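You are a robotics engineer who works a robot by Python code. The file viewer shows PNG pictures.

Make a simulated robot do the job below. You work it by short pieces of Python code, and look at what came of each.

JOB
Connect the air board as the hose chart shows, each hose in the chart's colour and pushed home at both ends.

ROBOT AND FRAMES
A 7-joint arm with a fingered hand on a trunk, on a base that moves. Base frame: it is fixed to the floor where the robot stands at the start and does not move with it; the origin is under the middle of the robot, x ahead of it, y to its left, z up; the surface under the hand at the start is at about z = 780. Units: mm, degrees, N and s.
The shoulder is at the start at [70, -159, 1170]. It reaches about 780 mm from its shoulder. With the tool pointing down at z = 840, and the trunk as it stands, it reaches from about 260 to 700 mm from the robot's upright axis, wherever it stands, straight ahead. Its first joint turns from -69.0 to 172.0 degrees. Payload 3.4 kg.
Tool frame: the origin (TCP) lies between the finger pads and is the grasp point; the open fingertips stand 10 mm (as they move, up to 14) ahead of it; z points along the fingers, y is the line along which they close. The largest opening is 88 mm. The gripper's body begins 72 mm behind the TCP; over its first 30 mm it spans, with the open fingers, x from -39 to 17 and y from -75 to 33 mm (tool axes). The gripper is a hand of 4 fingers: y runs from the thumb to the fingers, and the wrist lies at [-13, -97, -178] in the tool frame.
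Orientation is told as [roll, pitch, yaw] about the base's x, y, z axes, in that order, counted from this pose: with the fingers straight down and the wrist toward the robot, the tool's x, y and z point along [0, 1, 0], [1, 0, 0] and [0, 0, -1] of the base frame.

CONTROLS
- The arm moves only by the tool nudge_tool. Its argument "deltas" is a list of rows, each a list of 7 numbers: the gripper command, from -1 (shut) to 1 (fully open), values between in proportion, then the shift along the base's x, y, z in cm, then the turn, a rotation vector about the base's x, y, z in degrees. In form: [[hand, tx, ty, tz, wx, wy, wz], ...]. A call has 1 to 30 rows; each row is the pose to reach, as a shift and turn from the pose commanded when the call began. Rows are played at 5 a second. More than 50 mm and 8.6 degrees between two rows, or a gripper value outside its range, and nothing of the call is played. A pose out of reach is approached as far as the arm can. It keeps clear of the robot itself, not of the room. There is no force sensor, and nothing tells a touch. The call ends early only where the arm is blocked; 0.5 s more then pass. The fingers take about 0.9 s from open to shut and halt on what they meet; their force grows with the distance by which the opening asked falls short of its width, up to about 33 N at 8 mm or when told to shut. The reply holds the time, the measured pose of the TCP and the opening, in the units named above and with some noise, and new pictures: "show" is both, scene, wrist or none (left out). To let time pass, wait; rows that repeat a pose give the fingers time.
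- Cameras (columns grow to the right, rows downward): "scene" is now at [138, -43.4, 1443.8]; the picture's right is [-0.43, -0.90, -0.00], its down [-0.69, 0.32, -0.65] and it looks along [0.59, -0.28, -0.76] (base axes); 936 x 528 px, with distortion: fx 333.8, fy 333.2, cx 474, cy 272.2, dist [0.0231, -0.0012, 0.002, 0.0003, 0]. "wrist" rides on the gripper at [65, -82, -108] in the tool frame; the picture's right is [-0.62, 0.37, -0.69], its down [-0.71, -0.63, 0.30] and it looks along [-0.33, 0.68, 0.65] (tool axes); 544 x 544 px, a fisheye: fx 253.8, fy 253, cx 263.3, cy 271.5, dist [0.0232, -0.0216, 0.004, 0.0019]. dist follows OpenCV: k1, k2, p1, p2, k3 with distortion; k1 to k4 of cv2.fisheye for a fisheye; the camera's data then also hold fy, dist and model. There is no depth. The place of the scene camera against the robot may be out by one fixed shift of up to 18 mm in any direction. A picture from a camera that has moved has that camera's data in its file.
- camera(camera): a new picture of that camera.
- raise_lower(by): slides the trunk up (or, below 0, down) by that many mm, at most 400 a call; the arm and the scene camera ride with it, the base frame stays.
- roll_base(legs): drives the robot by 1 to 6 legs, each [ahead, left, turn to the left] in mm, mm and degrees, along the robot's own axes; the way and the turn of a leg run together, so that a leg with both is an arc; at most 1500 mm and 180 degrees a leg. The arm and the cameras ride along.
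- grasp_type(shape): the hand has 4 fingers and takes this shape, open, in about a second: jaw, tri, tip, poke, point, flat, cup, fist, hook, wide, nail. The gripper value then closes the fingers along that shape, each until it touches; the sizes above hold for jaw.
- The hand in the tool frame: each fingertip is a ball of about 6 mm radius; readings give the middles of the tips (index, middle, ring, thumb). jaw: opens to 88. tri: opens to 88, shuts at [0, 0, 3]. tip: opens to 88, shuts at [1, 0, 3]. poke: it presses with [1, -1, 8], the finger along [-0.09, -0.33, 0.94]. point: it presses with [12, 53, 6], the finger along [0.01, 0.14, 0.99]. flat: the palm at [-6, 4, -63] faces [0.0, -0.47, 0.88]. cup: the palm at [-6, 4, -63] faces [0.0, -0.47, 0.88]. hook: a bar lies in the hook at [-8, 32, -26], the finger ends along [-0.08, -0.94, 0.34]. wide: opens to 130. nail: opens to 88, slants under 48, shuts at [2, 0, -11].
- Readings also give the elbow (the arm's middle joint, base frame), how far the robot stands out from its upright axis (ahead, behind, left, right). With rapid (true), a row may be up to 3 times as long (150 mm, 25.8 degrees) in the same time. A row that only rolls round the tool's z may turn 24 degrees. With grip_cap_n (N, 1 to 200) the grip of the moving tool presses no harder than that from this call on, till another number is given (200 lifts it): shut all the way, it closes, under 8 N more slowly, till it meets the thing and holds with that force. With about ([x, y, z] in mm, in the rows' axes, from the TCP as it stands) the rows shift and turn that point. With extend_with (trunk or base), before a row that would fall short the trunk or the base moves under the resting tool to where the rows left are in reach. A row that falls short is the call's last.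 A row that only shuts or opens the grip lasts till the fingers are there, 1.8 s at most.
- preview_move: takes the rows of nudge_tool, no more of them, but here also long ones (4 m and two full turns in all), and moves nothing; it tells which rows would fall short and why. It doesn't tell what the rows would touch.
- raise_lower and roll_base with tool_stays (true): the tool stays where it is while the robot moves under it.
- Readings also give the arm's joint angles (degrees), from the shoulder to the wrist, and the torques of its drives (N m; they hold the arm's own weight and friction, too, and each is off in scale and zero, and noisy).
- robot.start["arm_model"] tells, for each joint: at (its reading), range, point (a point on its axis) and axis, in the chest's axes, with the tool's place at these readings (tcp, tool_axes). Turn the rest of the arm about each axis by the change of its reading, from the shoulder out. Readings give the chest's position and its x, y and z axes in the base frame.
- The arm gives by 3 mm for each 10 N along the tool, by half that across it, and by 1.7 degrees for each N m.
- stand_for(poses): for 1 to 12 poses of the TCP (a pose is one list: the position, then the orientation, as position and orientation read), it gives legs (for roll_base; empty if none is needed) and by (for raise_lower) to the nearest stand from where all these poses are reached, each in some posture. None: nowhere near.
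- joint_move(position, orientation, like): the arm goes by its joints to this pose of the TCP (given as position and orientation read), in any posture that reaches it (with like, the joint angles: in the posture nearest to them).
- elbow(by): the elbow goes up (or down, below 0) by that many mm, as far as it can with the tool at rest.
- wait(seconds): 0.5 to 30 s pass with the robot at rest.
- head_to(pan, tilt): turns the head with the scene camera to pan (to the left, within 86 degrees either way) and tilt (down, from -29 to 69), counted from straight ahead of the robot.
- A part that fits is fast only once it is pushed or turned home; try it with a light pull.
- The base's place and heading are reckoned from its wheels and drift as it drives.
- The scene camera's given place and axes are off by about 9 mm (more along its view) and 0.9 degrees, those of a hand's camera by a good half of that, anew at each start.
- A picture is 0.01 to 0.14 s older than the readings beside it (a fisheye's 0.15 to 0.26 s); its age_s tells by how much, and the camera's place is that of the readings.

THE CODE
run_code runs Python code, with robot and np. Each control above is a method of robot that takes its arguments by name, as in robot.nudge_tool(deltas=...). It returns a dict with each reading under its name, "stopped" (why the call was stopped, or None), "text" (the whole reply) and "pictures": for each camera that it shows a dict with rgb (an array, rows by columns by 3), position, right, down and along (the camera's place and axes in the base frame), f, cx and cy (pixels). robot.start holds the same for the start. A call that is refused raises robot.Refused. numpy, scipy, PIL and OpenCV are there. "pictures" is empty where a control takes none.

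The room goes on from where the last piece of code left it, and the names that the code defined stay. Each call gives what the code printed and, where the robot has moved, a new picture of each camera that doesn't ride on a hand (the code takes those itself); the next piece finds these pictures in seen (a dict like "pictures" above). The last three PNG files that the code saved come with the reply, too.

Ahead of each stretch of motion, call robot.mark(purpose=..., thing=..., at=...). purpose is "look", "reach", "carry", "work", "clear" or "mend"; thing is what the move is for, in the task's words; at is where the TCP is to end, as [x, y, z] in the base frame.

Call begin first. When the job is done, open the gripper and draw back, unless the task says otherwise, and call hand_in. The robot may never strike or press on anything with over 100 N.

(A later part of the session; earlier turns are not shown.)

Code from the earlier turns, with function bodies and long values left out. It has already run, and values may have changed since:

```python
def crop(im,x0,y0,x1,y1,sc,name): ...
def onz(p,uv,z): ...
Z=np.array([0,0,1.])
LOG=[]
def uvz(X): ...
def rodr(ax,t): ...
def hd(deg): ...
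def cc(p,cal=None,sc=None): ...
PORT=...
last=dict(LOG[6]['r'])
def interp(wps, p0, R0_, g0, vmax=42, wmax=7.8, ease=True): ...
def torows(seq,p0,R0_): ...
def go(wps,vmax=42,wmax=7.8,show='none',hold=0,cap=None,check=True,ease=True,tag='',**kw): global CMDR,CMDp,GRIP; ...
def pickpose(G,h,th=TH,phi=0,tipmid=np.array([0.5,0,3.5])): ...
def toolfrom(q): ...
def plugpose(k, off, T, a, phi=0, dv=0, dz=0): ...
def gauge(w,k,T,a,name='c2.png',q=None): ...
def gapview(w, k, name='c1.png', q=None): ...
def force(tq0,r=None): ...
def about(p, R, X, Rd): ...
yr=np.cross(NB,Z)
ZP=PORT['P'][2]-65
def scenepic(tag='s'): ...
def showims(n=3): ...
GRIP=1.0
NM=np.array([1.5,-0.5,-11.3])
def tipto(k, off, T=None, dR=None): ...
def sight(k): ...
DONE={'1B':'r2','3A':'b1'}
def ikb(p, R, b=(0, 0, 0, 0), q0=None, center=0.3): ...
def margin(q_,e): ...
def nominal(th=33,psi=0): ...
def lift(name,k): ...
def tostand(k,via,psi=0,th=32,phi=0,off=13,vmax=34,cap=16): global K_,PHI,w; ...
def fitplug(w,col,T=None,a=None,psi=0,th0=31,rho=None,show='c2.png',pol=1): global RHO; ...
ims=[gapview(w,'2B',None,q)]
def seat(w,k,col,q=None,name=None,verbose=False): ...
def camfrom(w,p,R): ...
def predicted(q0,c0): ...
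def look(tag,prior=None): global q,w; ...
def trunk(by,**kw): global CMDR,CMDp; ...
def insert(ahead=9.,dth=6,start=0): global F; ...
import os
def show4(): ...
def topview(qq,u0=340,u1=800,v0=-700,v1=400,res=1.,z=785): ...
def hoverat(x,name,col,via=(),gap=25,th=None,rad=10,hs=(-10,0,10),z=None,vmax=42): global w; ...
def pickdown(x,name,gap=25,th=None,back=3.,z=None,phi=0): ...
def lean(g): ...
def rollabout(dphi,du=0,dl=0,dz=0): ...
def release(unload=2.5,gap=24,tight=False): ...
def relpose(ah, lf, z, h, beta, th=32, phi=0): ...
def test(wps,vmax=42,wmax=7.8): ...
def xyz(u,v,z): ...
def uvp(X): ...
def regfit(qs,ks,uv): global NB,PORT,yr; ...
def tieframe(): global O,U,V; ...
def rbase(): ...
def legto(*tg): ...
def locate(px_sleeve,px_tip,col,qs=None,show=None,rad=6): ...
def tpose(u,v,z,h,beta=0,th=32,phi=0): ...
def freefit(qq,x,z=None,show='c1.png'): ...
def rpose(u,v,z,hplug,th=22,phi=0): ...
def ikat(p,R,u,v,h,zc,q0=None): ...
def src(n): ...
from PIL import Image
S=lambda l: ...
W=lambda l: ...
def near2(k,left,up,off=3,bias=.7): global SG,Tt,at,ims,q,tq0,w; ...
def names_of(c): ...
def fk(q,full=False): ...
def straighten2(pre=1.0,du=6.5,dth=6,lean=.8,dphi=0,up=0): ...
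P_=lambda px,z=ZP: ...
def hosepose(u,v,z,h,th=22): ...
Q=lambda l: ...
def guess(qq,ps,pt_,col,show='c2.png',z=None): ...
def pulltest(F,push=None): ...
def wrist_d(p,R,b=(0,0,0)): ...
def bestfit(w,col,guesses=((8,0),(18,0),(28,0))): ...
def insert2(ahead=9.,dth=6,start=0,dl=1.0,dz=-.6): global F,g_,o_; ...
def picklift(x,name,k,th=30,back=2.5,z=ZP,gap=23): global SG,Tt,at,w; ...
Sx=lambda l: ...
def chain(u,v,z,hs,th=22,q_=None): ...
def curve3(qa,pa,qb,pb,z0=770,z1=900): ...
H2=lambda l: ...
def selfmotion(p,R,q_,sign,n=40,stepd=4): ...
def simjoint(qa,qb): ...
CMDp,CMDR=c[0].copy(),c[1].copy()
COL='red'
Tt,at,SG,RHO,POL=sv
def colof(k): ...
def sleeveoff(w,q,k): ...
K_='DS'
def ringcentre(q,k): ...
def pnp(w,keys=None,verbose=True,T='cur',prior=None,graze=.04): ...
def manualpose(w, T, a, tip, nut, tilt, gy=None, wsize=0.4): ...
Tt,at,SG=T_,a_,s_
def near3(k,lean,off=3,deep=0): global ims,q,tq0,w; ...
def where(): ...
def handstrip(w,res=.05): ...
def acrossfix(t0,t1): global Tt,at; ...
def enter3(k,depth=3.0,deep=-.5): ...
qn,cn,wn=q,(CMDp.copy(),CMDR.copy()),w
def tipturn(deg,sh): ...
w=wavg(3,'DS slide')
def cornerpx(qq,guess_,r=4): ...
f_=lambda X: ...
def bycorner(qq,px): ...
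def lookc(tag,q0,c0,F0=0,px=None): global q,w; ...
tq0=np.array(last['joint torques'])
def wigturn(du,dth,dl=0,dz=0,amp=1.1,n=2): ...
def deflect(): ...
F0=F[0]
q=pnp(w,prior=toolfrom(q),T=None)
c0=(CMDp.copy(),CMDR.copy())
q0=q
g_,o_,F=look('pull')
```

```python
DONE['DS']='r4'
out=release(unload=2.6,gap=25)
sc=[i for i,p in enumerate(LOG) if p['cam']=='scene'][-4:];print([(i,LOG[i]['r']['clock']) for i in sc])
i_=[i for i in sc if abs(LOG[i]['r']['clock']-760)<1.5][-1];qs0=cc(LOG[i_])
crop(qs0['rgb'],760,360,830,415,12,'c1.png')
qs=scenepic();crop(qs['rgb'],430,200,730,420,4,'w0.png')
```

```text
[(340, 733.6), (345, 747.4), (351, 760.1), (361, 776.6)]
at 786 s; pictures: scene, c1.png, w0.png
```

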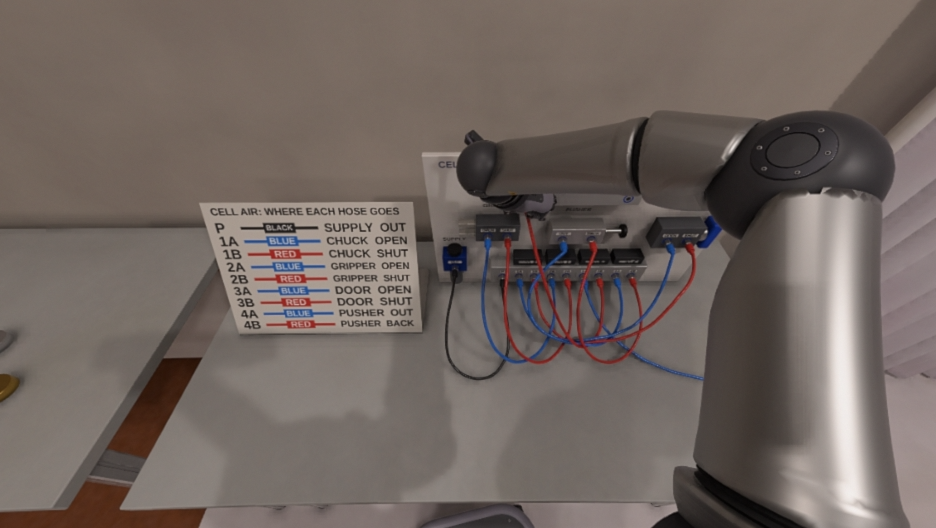

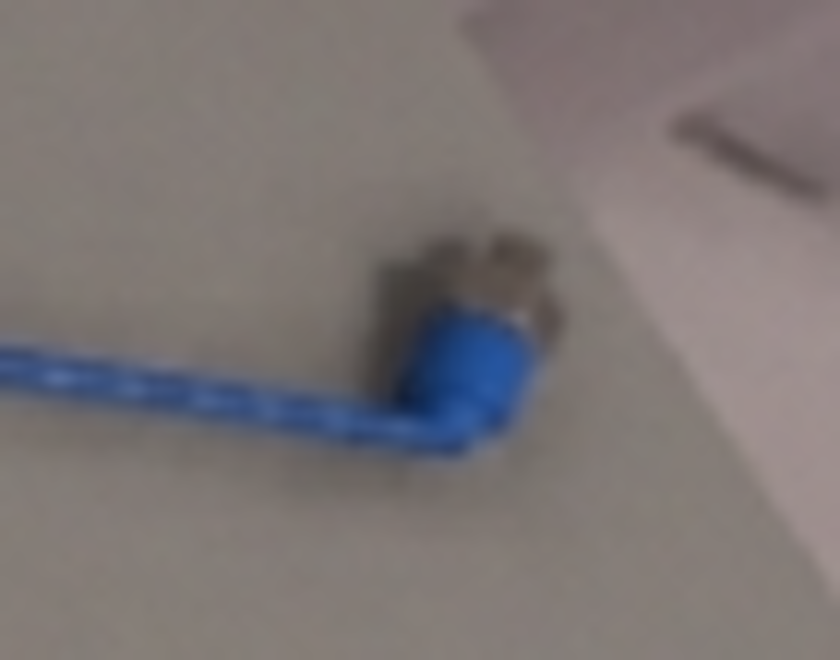

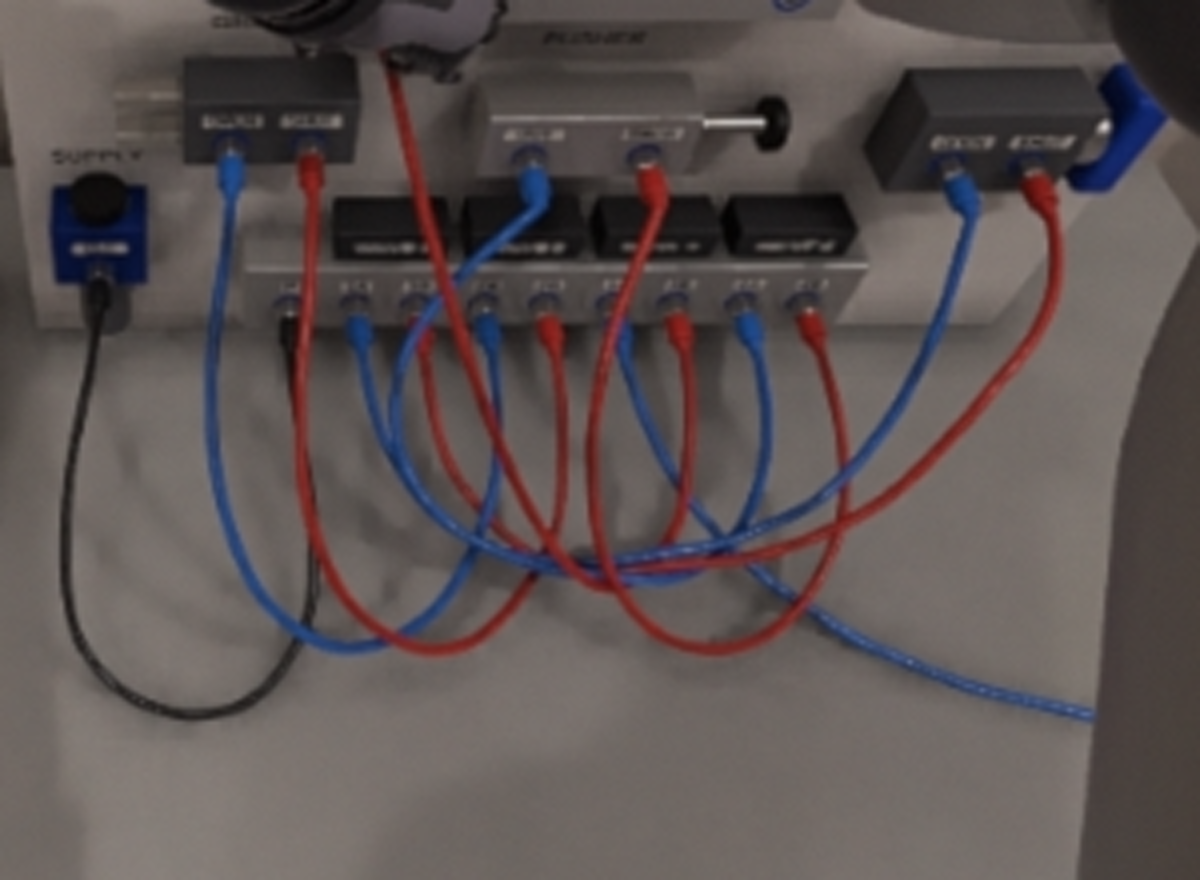

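```python
COL='blue';name='blue hose from 3A, plug for DOOR OPEN'
x=locate((799,390),(803,381),'blue',qs0)
xw=uvp(onz(camfrom(LOG[328],*toolfrom(cc(LOG[328]))),np.array([[262,882],[178,915]])/2,ZP));print(LOG[328]['tag'],xw)
x=np.array([.5*(x[0]+xw[0,0]),.5*(x[1]+xw[0,1]),-40.])
via=out+[hosepose(665,-190,1125,-8,24),hosepose(570,-460,990,-28,27)]
pg,Rg=pickpose(xyz(x[0],x[1],ZP-1.0)-3*hd(x[2]),x[2],29,0,tipmid=NM);print(x,test(via+[(pg+45*Z-18*hd(x[2]),Rg)]))
if abs(x[0]-548)<12 and abs(x[1]+646)<14:
    x=hoverat(x,name,COL,via=via,th=29,gap=23,rad=10)
    qq=camfrom(w,.5*(CMDp+toolfrom(cc(w))[0]),toolfrom(cc(w))[1]);T_,a_=freefit(qq,x)
    print(uvz(np.array(last['position'])-CMDp),uvz(toolfrom(cc(w))[0]-CMDp),last['joint angles'])
    crop(w['rgb'],0,0,544,544,2,'w0.png')
```

```text
plug [ 549.8 -644.4  -57.9] 0.33
hose lifted [[ 550.6 -644.7  788.4]
 [ 571.9 -666.7  788.4]]
[ 550.2 -644.5  -40. ] (20, 'every row is in reach')
plug [ 552.4 -646.7  -47.7] 0.34
fit [-0.3  0.2 -0.7  0.9  5.3  2. ] cost 3.3 tip [ 573.5 -668.3  788.4] sleeve [ 552.  -647.4  787. ] heading -44.2 pitch 2.6
[ 1.   2.5 -0.9] [-0.2  1.1 -0.5] [102.8, 51.1, -28.9, 73.2, 87.8, 19.2, 9.3]
at 791 s; pictures: scene, c2.png, c1.png, w0.png
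```

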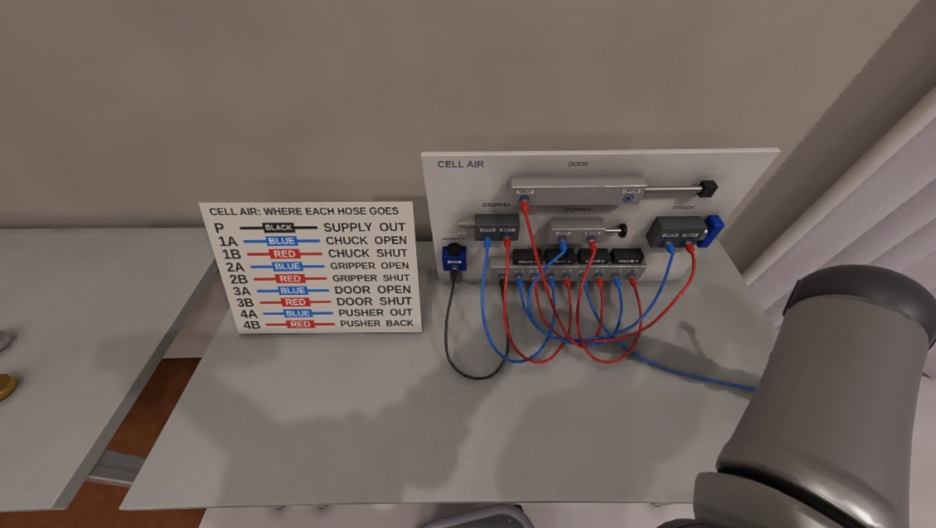

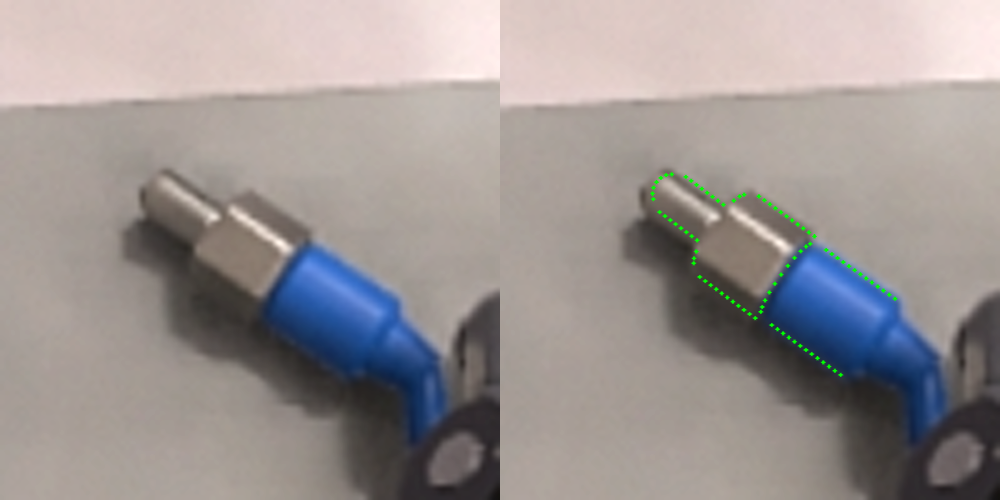

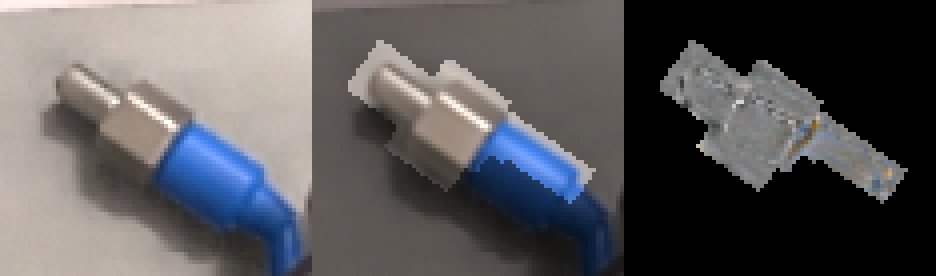

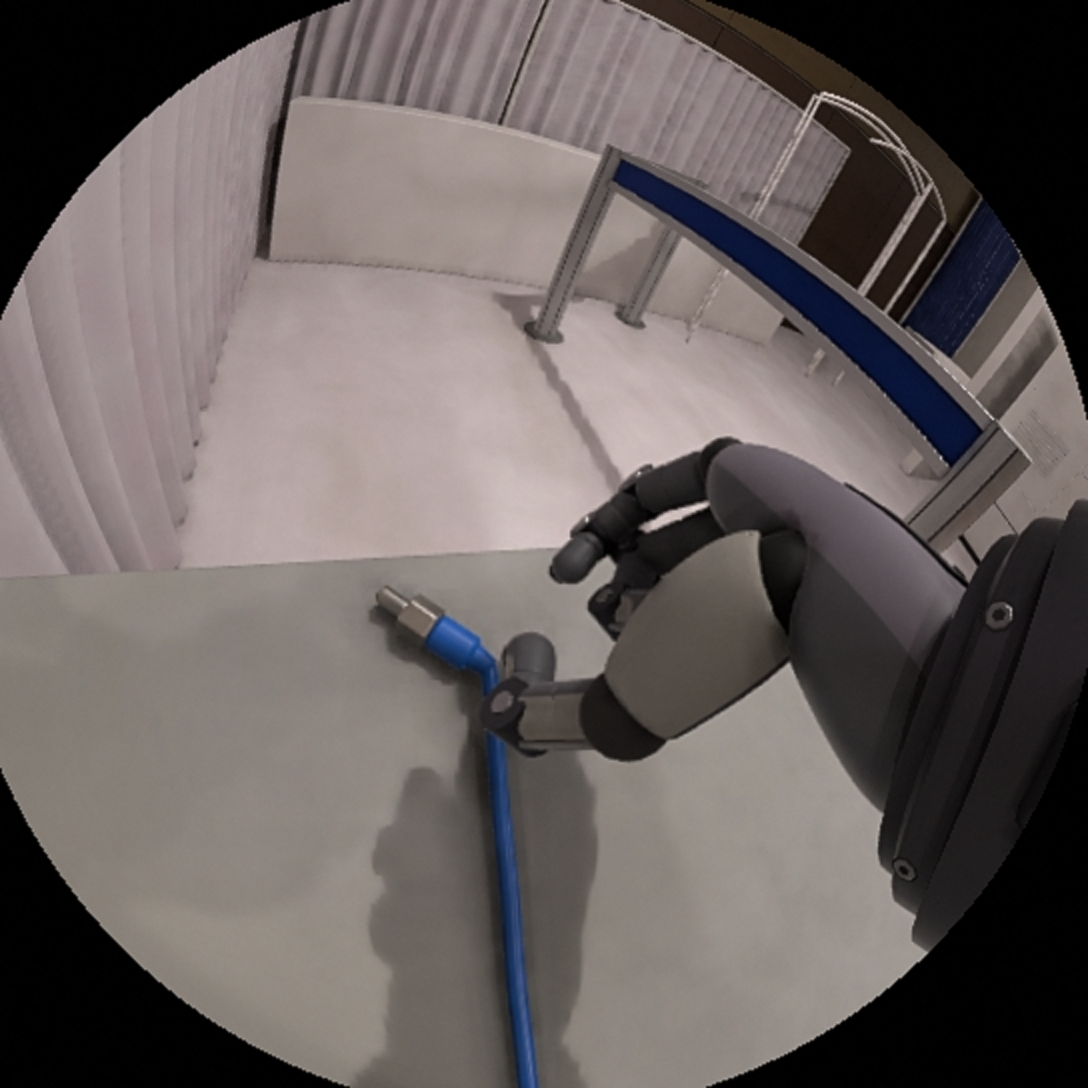

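```python
x=np.array([552.2,-647.0,-45.2])
ok=picklift(x,name,'DO',th=29,back=2.5,z=ZP-.1);print(ok,last['joint angles'])
```

```text
lag [ 0.4 -0.6 -1.3]
gripped 7.6 [3.7, 7.0, -10.2] [2.2, -13.1, -12.7]
lifted fg 7.1
8 0 fit [-0.2  0.4  2.9 -1.  -3.6 -4.8] cost 3.9 | depth by y -3.3 by z -2.4 -> -2.7 | T [31.  -3.5  1.8] G [  2.9  -2.7 -12.5] s 31.5 th 27.0 psi -1.5
18 0 fit [-0.2  0.3  3.6 -0.9 -2.4 -4.3] cost 3.9 | depth by y -3.8 by z -2.8 -> -3.1 | T [30.7 -2.9  2.2] G [  2.9  -2.5 -12.5] s 31.5 th 27.9 psi -0.8
28 0 fit [-0.2  0.4  3.  -1.2 -2.5 -5.2] cost 3.9 | depth by y -3.1 by z -2.4 -> -2.6 | T [30.7 -3.   2.2] G [  2.8  -2.7 -12.5] s 31.5 th 27.7 psi -0.6
fit [-0.2  0.4  2.9 -1.  -3.6 -4.8] cost 3.9 | depth by y -3.3 by z -2.4 -> -2.7 | T [31.  -3.5  1.8] G [  2.9  -2.7 -12.5] s 31.5 th 27.0 psi -1.5
True [88.7, 58.3, -7.6, 55.4, 102.4, 29.4, -10.8]
at 797 s; pictures: scene, c2.png
```

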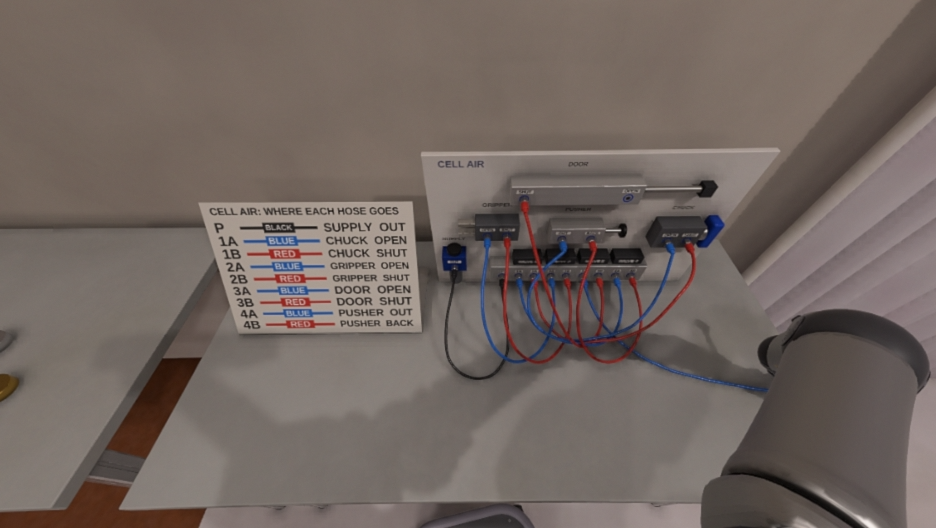

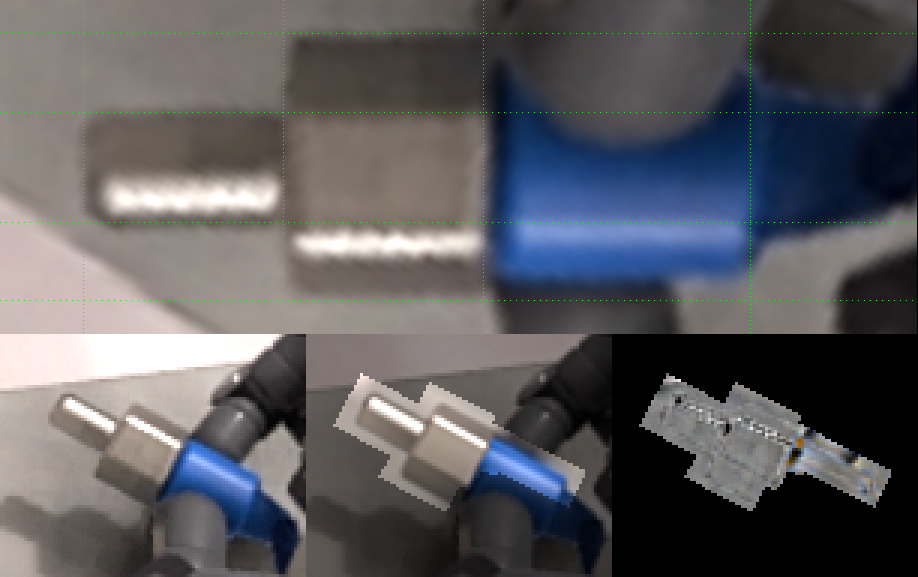

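```python
via=[tpose(505,-570,860,-40,0,th=28),tpose(480,-440,925,-34,0,th=27),tpose(530,-330,1005,-27,0,th=26),tpose(635,-280,1080,-8,0,th=27)]
T0_,a0_=nominal(27,0);p1,R1=plugpose('DO',14,T0_,a0_,0)
r_=test(via+[(p1-16*NB,R1),(p1,R1)],vmax=28);print(r_)
q_=np.array(last['joint angles'])
for pp in via+[(p1,R1)]:
    q_,e=ikb(*pp,q0=q_);print(margin(q_,e),q_.round(0))
```

```text
(24, 'every row is in reach')
 48/j4 [115.  43. -39.  96.  62.  22.  38.]
 13/j4 [127.  19. -42. 131.  42.  28.  67.]
X  20  [130. -23. -41. 141.  46.  -2.  79.]
X  17  [147. -23. -35. 129. -13. -12. 118.]
  8/j2 [138. -15. -34. 104. -16. -18. 113.]
at 797 s; pictures: scene
```

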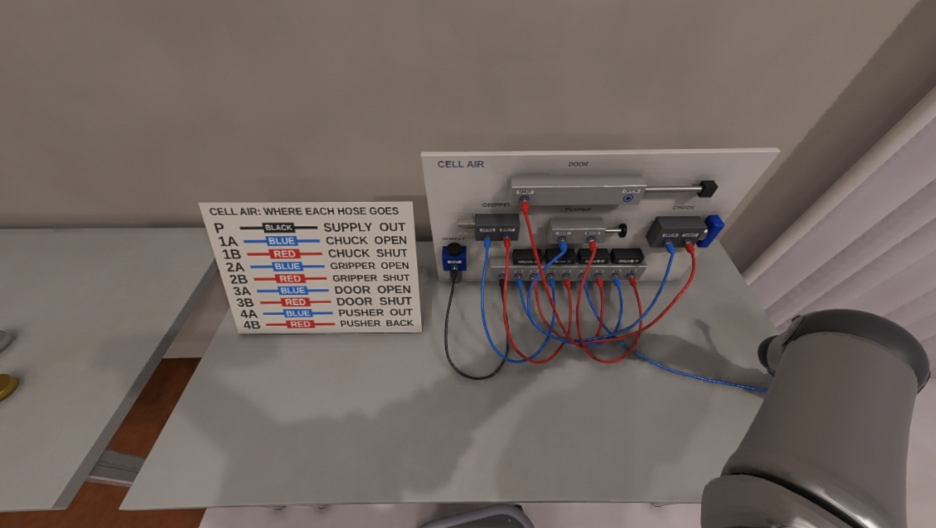

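```python
def ptext(wps,vmax=28,wmax=7):
    wps=[(np.array(w_[0],float),w_[1],GRIP) for w_ in wps];sq=interp(wps,CMDp,CMDR,GRIP,vmax,wmax,True)
    r=robot.preview_move(deltas=torows(sq[:30],CMDp,CMDR));return {k:r[k] for k in r if k!='pictures'}
via=[tpose(510,-570,860,-42,0,th=28),tpose(495,-445,925,-40,0,th=27),tpose(550,-345,1005,-32,0,th=26),tpose(650,-285,1080,-12,0,th=27)]
print(ptext(via+[(p1-16*NB,R1),(p1,R1)]))
print(uvp(np.array(last['elbow'])))
for pp in via+[(p1,R1)]:
    q_,e=ikb(*pp,q0=np.array([100,55,45,100,60,80,0.]));print(margin(q_,e),q_.round(0))
```

```text
{'stopped': None, 'text': 'every row is in reach\nfingertips at the last pose, as now bent (base frame): [[642.0, -472.0, 1081.0], [619.0, -456.0, 1111.0], [605.0, -450.0, 1110.0], [645.0, -453.0, 1082.0]]', 'every row is in reach': '', 'fingertips at the last pose, as now bent (base frame)': [[642.0, -472.0, 1081.0], [619.0, -456.0, 1111.0], [605.0, -450.0, 1110.0], [645.0, -453.0, 1082.0]]}
[ 452.6 -348.5 1165.2]
 43/j6 [ 88. 103.  53.  94.  41.  72. -12.]
 18/j4 [ 65. 108.  82. 126.  45.  92.  -0.]
  0/j6 [ 83.  96.  85. 133.  54. 115.  -4.]
  6/j6 [136.  77.  44. 123.  60. 109. -20.]
 25/j6 [130.  64.  45. 104.  61.  90. -33.]
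at 797 s; pictures: scene
```

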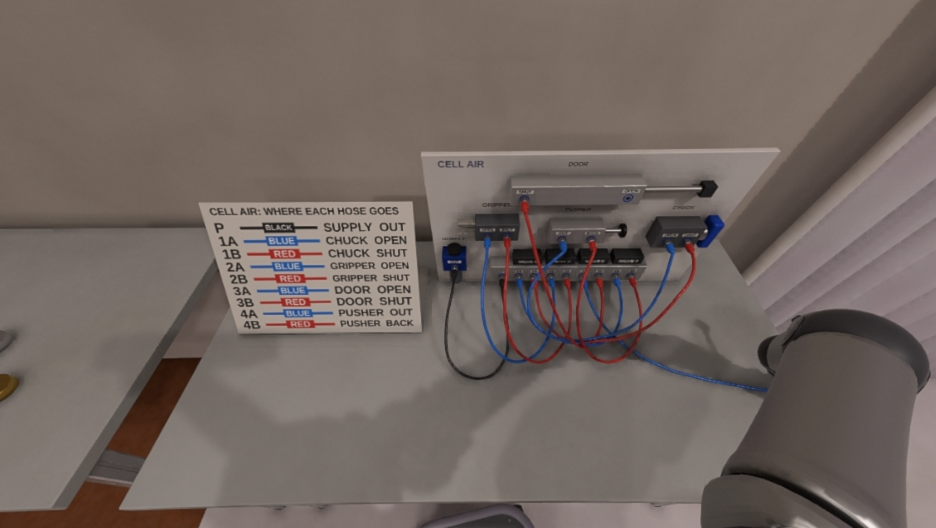

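```python
tostand('DO',via,psi=0,th=27,phi=0,cap=15,vmax=28,off=14)
print(last['joint angles'],uvp(np.array(last['elbow'])))
Tt,at,SG=bestfit(w,COL,((3,0),(10,0),(18,0),(28,0))); q=gauge(w,K_,Tt,at,name='c1.png');print(uvp(q['position']))
crop(w['rgb'],0,0,544,544,2,'w0.png')
```

```text
fg 7.1 [4.1, 7.9, -9.6] [2.6, -11.6, -12.1] lag [-0.4 -1.4  1.7]
[149.4, 13.1, -10.9, 104.1, 103.0, 40.5, -25.8] [ 432.7 -180.  1418.7]
3 0 fit [ -0.9  -0.1  -6.4   1.5   1.9 -28.3] cost 5.8 | depth by y 7.0 by z 10.1 -> 3.4 | T [ 30.8  -4.6 -18.3] G [  0.5  -4.8 -16.3] s 30.4 th -3.8 psi 0.3
10 0 fit [  0.6  -0.1   0.4  -0.3 -11.6  -8.4] cost 4.6 | depth by y -2.6 by z -2.4 -> -2.4 | T [33.5 -6.4 -1. ] G [  3.1  -2.4 -12.1] s 32.6 th 20.2 psi -7.0
18 0 fit [  0.4  -0.   -0.6  -0.5 -11.1  -8.7] cost 4.6 | depth by y -1.4 by z -1.3 -> -1.6 | T [33.3 -6.4 -1. ] G [  3.   -2.7 -12.4] s 32.7 th 20.7 psi -6.5
28 0 fit [  0.4  -0.   -0.   -0.2 -10.   -8.8] cost 4.6 | depth by y -1.7 by z -1.6 -> -1.8 | T [33.1 -6.  -0.5] G [  3.   -2.6 -12.4] s 32.6 th 21.4 psi -6.0
fit [  0.6  -0.1   0.4  -0.3 -11.6  -8.4] cost 4.6 | depth by y -2.6 by z -2.4 -> -2.4 | T [33.5 -6.4 -1. ] G [  3.1  -2.4 -12.1] s 32.6 th 20.2 psi -7.0
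pnp PO 0.95 (-0.0,0.2) PB 0.93 (0.5,-0.2) DO 0.96 (-0.0,0.0) | d [-0.23  0.16 -0.47] [-0.01  0.11  0.04]
tip to port DO: before face 15.4, left 2.4, up 4.7; axis left 7.0 deg, up 6.7 deg
[ 756.7 -185.3 1193.5]
at 803 s; pictures: scene, c2.png, c1.png, w0.png
```

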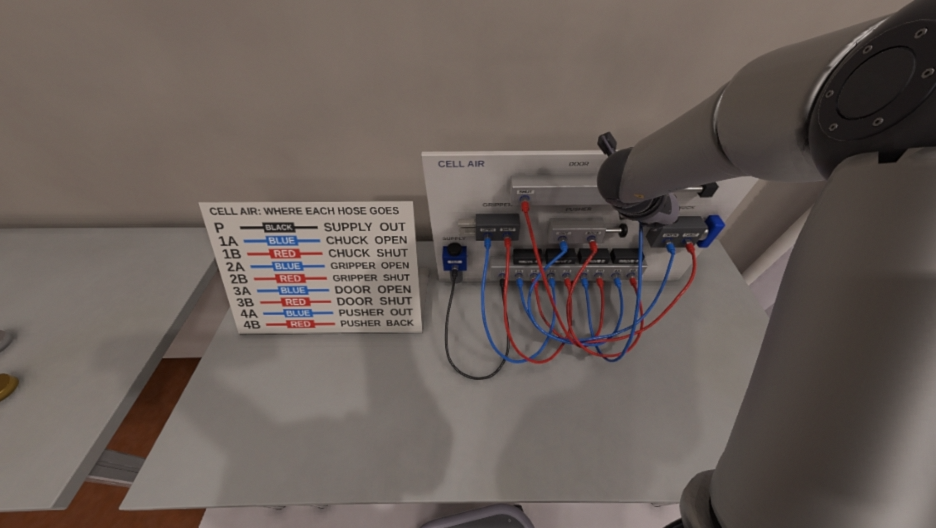

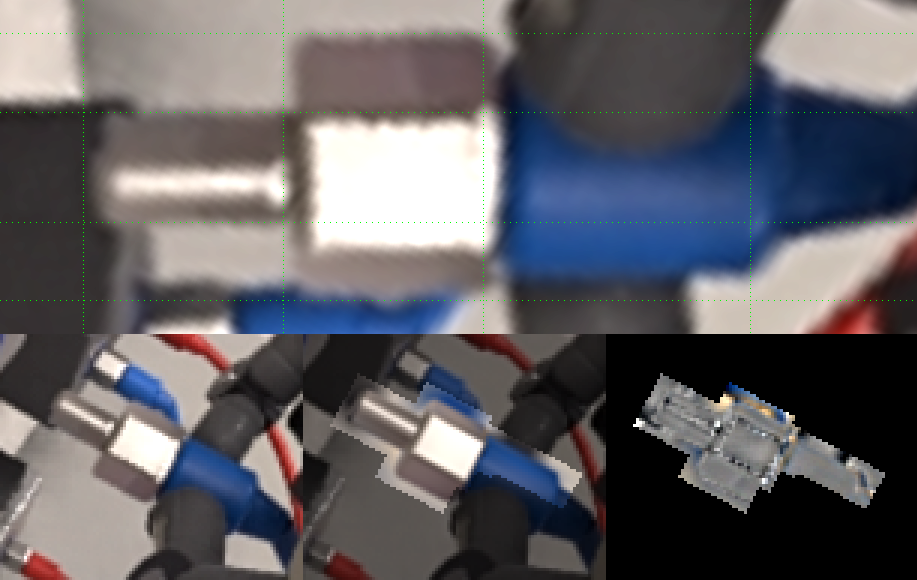

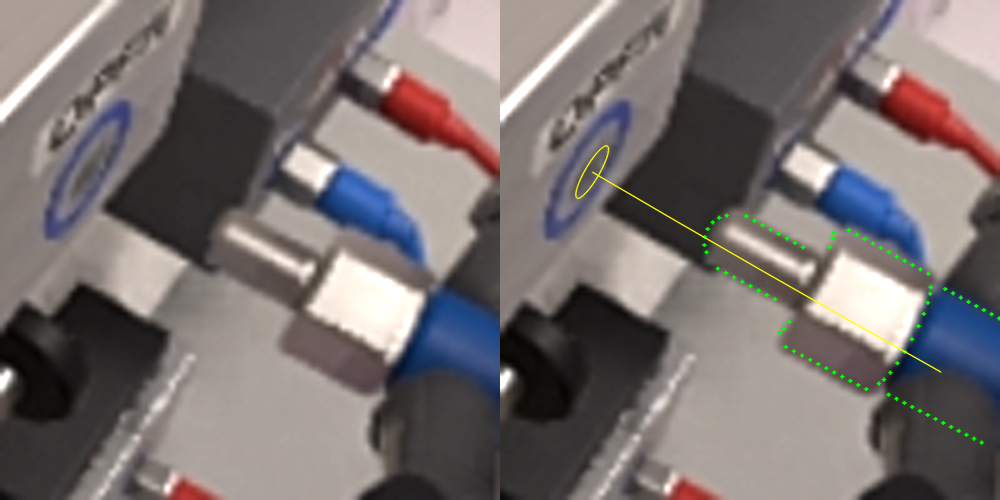

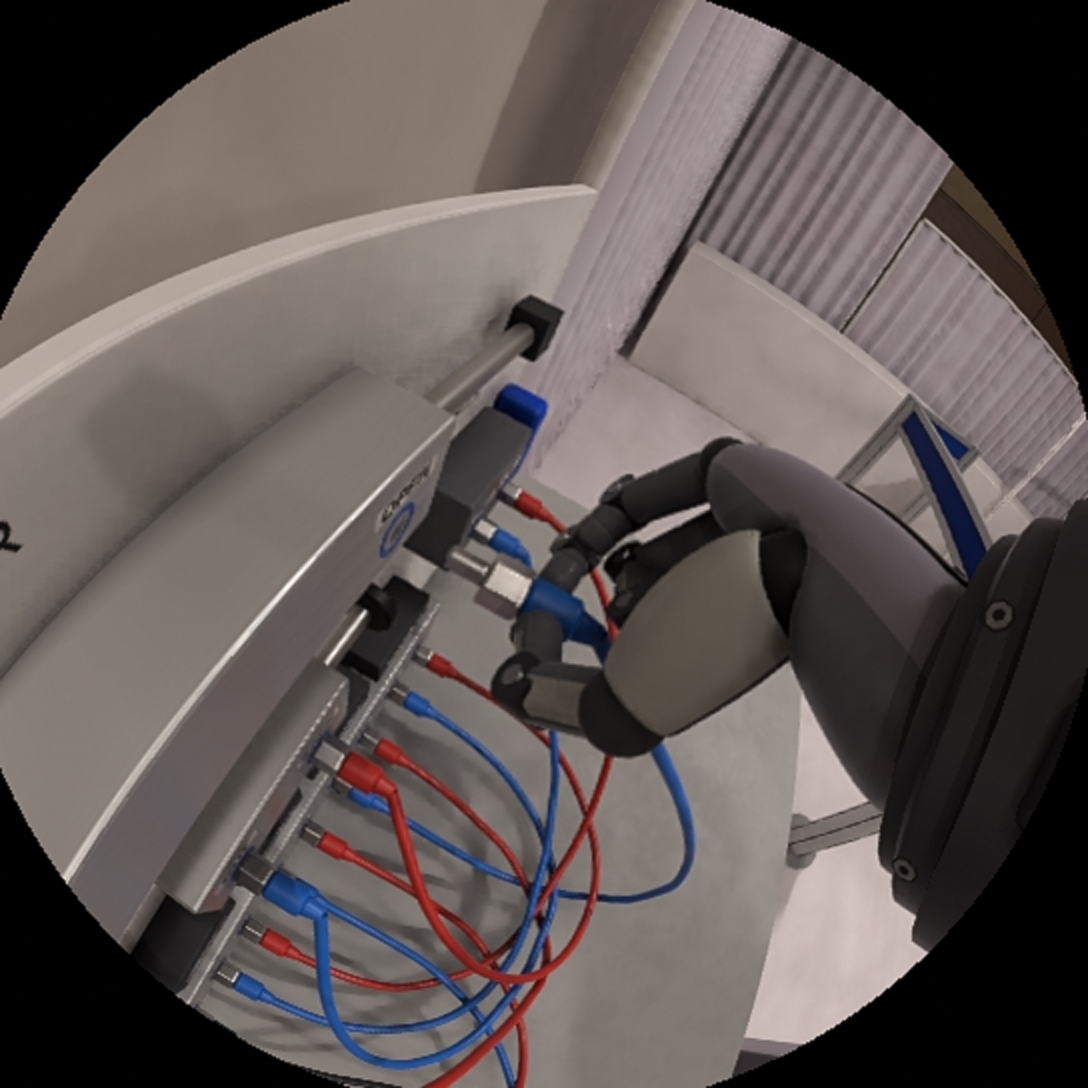

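```python
wl=[p for p in LOG if p['tag']=='lifted'][-1]
Tt,at,SG=fitplug(wl,COL,psi=0,th0=18,show=None)
Image.fromarray(np.vstack([handstrip(wl,.04),handstrip(w,.04)])).save('c1.png')
if os.path.exists('c2.png'): os.remove('c2.png')
```

```text
fit [-0.2  0.3  3.6 -0.9 -2.4 -4.3] cost 3.9 | depth by y -3.8 by z -2.8 -> -3.1 | T [30.7 -2.9  2.2] G [  2.9  -2.5 -12.5] s 31.5 th 27.9 psi -0.8
at 803 s; pictures: c1.png
```

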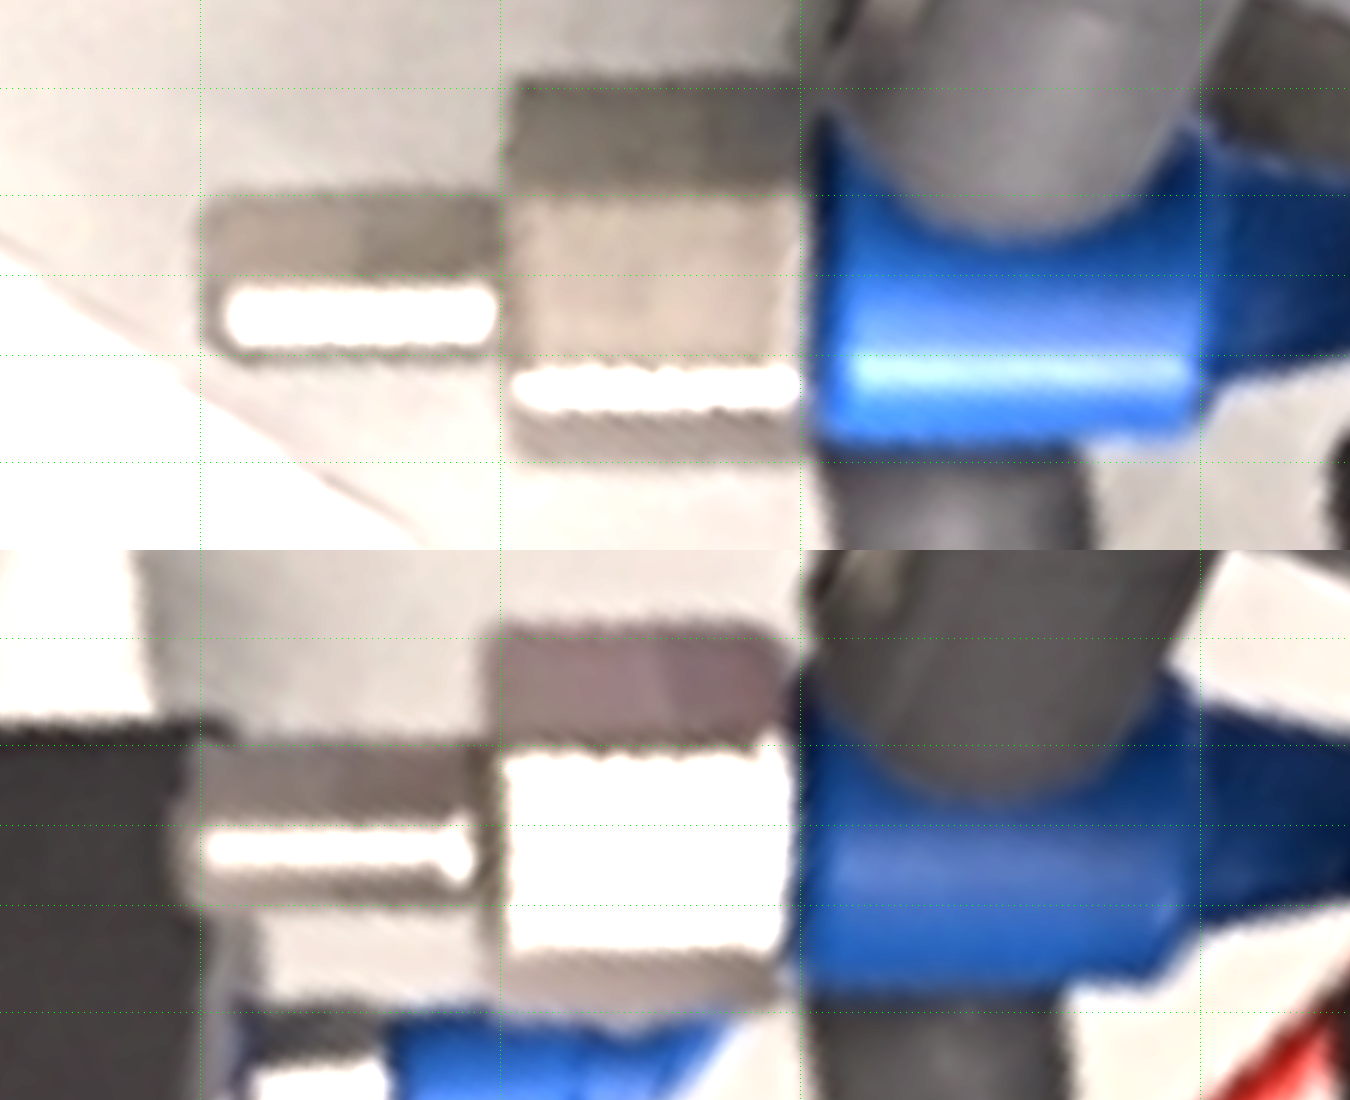

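```python
Tt,at,SG=manualpose(w,Tt,at,(-.9,.1),(23.2,.1),4.5,gy=-2.2,wsize=.3)
q=pnp(w);where()
near3('DO',3,off=3,deep=0);print(ringcentre(q,'DO'))
Image.fromarray(handstrip(w,.04)).save('c1.png');Image.fromarray(ims[-1]).save('c2.png')
sv=(RHO,POL);fitplug(w,COL,Tt,at,show=None);RHO,POL=sv
```

```text
depth by y vs by size -1.0 | T [32.2 -4.9  0.4] G [  3.5  -2.  -11.2] s 31.1 th 22.0 psi -5.4
pnp PO 0.95 (-0.0,0.2) PB 0.93 (0.5,-0.2) DO 0.96 (-0.0,0.0) | d [-0.23  0.16 -0.47] [-0.01  0.11  0.04]
tip before 15.9 deep -2.9 across -1.0 | lean to camera 7.2 across 1.3 | cam before 34.3 | fg 7.1
pnp DO 0.85 (-0.0,0.0) | d [ 0.07  0.53 -0.4 ] [ 0.18 -0.05  0.03]
tip before 2.9 deep -0.0 across 1.1 | lean to camera 3.0 across -0.0 | cam before 11.1 | fg 6.7
(np.float64(-0.6250000000001936), np.float64(15.850000000000225), np.float64(-1.8682692330762622), np.float64(-0.6048556312337744))
fit [ 0.3 -0.2  0.  -0.8 -1.9 -8.7] cost 4.6 | depth by y -1.4 by z -1.4 -> -1.5 | T [33.5 -5.9 -1.2] G [  2.9  -2.6 -12.4] s 32.7 th 20.0 psi -5.9
at 804 s; pictures: scene, c1.png, c2.png
```

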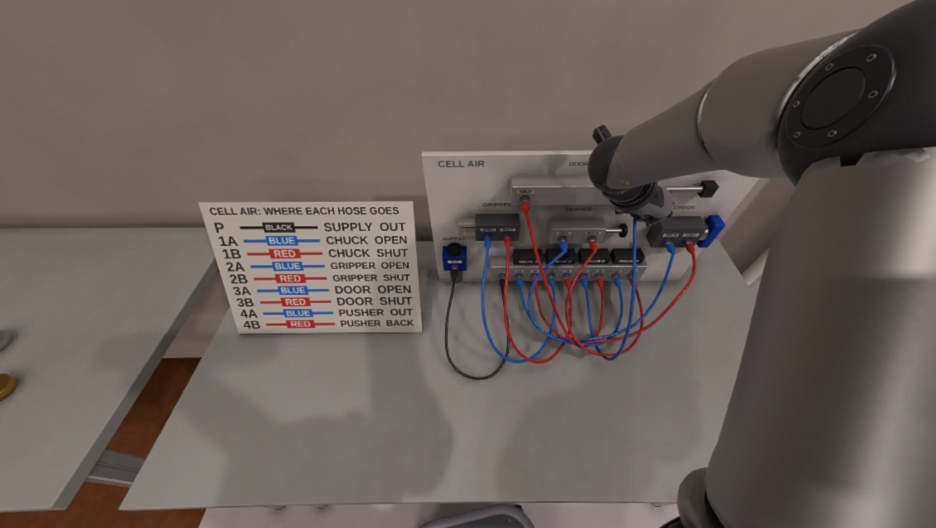

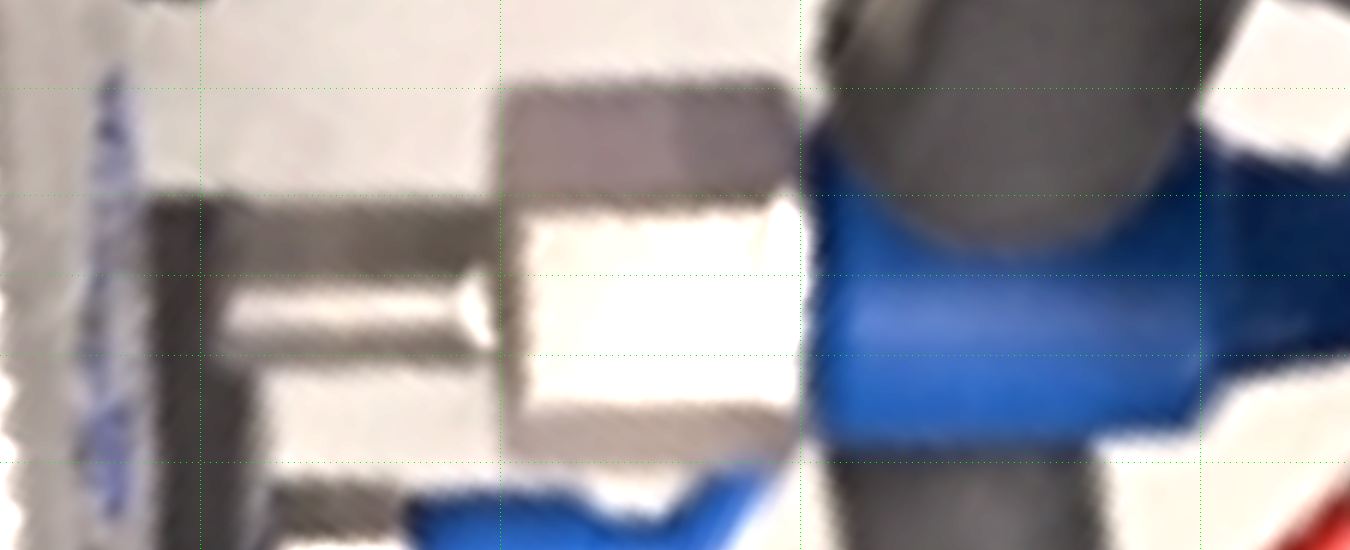

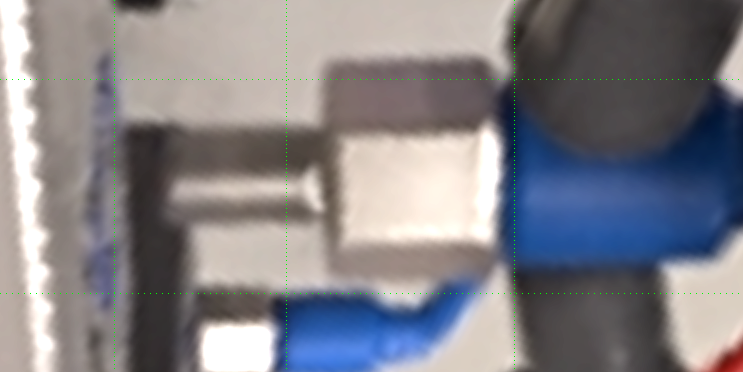

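```python
acrossfix(-.7,-.4);where()
robot.mark(purpose='work',thing='push the blue plug home in DO',at=list(PORT['DO']-19*NB))
sg=sight('DO');ac=np.cross(NB,sg);axr=np.cross(-sg,NB);axr/=np.linalg.norm(axr)
p1,R1=tipto('DO',-3.2,dR=rodr(axr,np.radians(-2.5)));c0=(CMDp.copy(),CMDR.copy());q0=q;qn,cn=q,c0
go([(p1-5.2*NB,R1),(p1,R1)],vmax=2.5,wmax=2,hold=2);p_,R_=predicted(q0,c0)
g_,o_,F=look('enter',prior=(p_-(.5+.48*max(0,force(tq0)[0]))*NB,R_));where();deflect()
showims(2);Image.fromarray(handstrip(w,.04)).save('c2.png')
```

```text
tip before 2.9 deep -0.0 across 0.4 | lean to camera 3.0 across -0.6 | cam before 11.1 | fg 6.7
enter: gap 12.0 off -1.8 | F [ 4.3  0.5 -0.6] fg 6.6 | pinch before 30.2 left -2.7 up -1.7 | tip(est) before -0.7 deep 0.0 across -1.3 | cam before 14 | 1 rings
tip before -0.7 deep 0.0 across -1.3 | lean to camera 5.5 across -0.5 | cam before 13.6 | fg 6.6
commanded minus seen [ 2.4  1.1 -0.8] -> push about 5 N
at 805 s; pictures: scene, c1.png, c2.png
```

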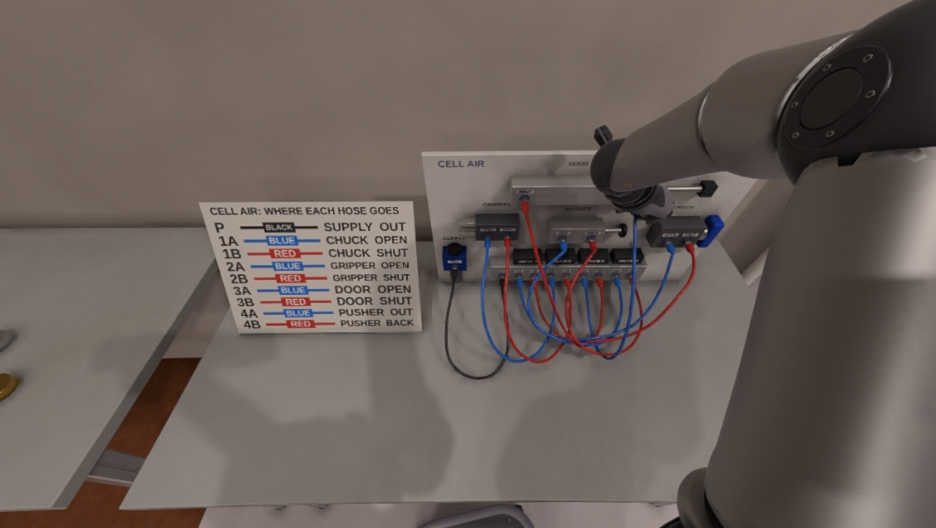

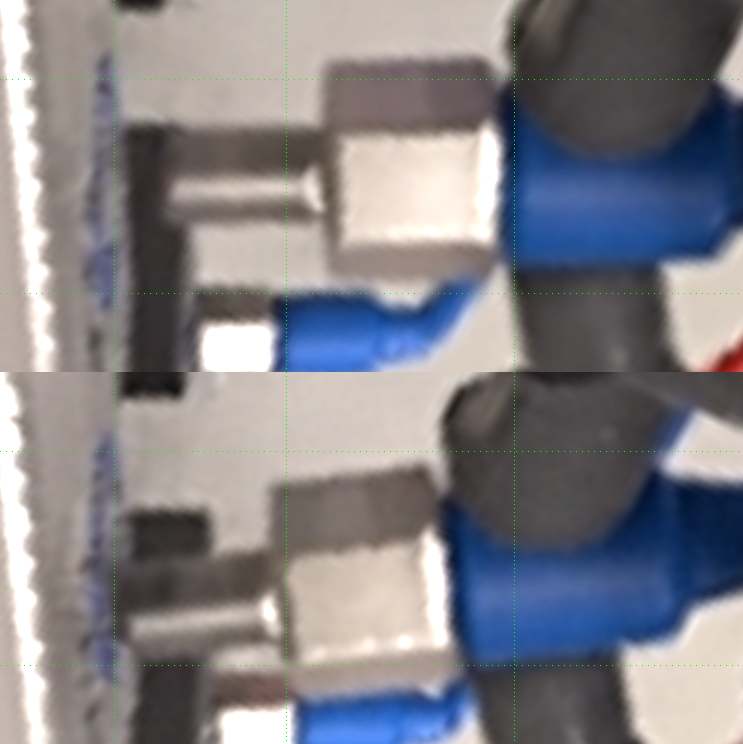

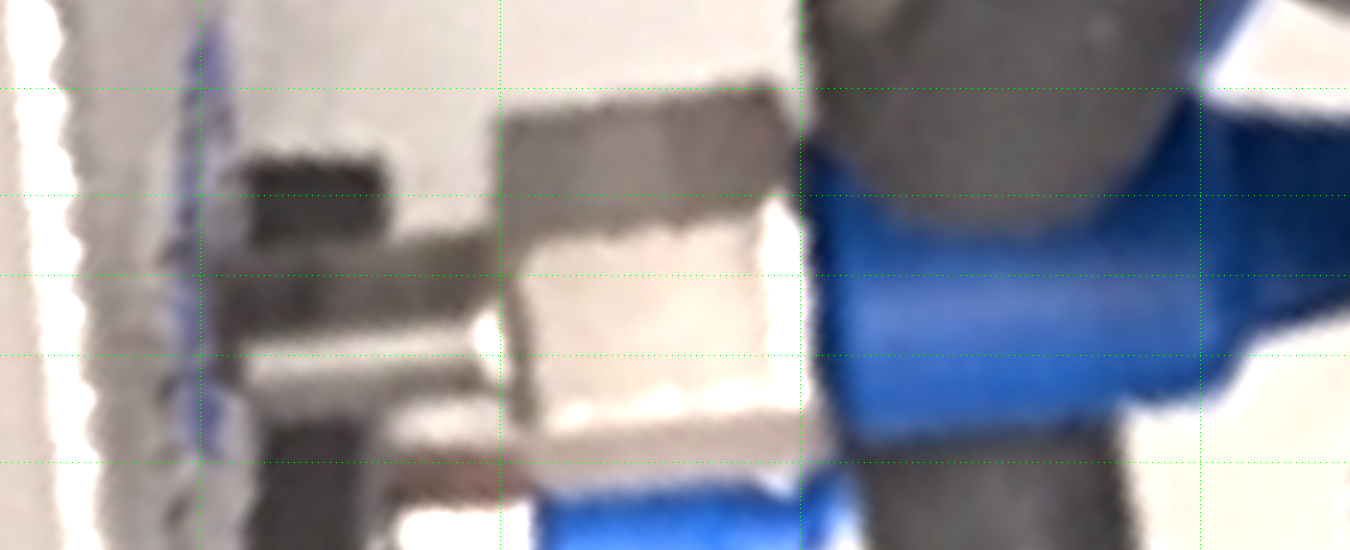

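```python
robot.mark(purpose='mend',thing='blue plug at DOOR OPEN',at=list(PORT['DO']-30*NB))
c0=(CMDp.copy(),CMDR.copy());q0=q;F0=F[0]
go([(c0[0]-1.1*NB+1.0*ac-1.2*sg,c0[1]),(c0[0]-1.1*NB+3.2*ac-3.0*sg,c0[1])],vmax=1.6,hold=2,ease=False);p_,R_=predicted(q0,c0)
g_,o_,F=look('slide',prior=(p_-.48*(force(tq0)[0]-F0)*NB,R_));where();deflect()
showims(2);Image.fromarray(handstrip(w,.04)).save('c2.png')
```

```text
slide: gap 12.1 off 1.9 | F [ 1.9 -0.9 -1.1] fg 6.6 | pinch before 29.0 left 2.2 up -1.7 | tip(est) before -2.0 deep -3.1 across 2.4 | cam before 13 | 1 rings
tip before -2.0 deep -3.1 across 2.4 | lean to camera 5.7 across -0.7 | cam before 12.7 | fg 6.6
commanded minus seen [ 0.   0.6 -0.5] -> push about 0 N
at 807 s; pictures: scene, c1.png, c2.png
```

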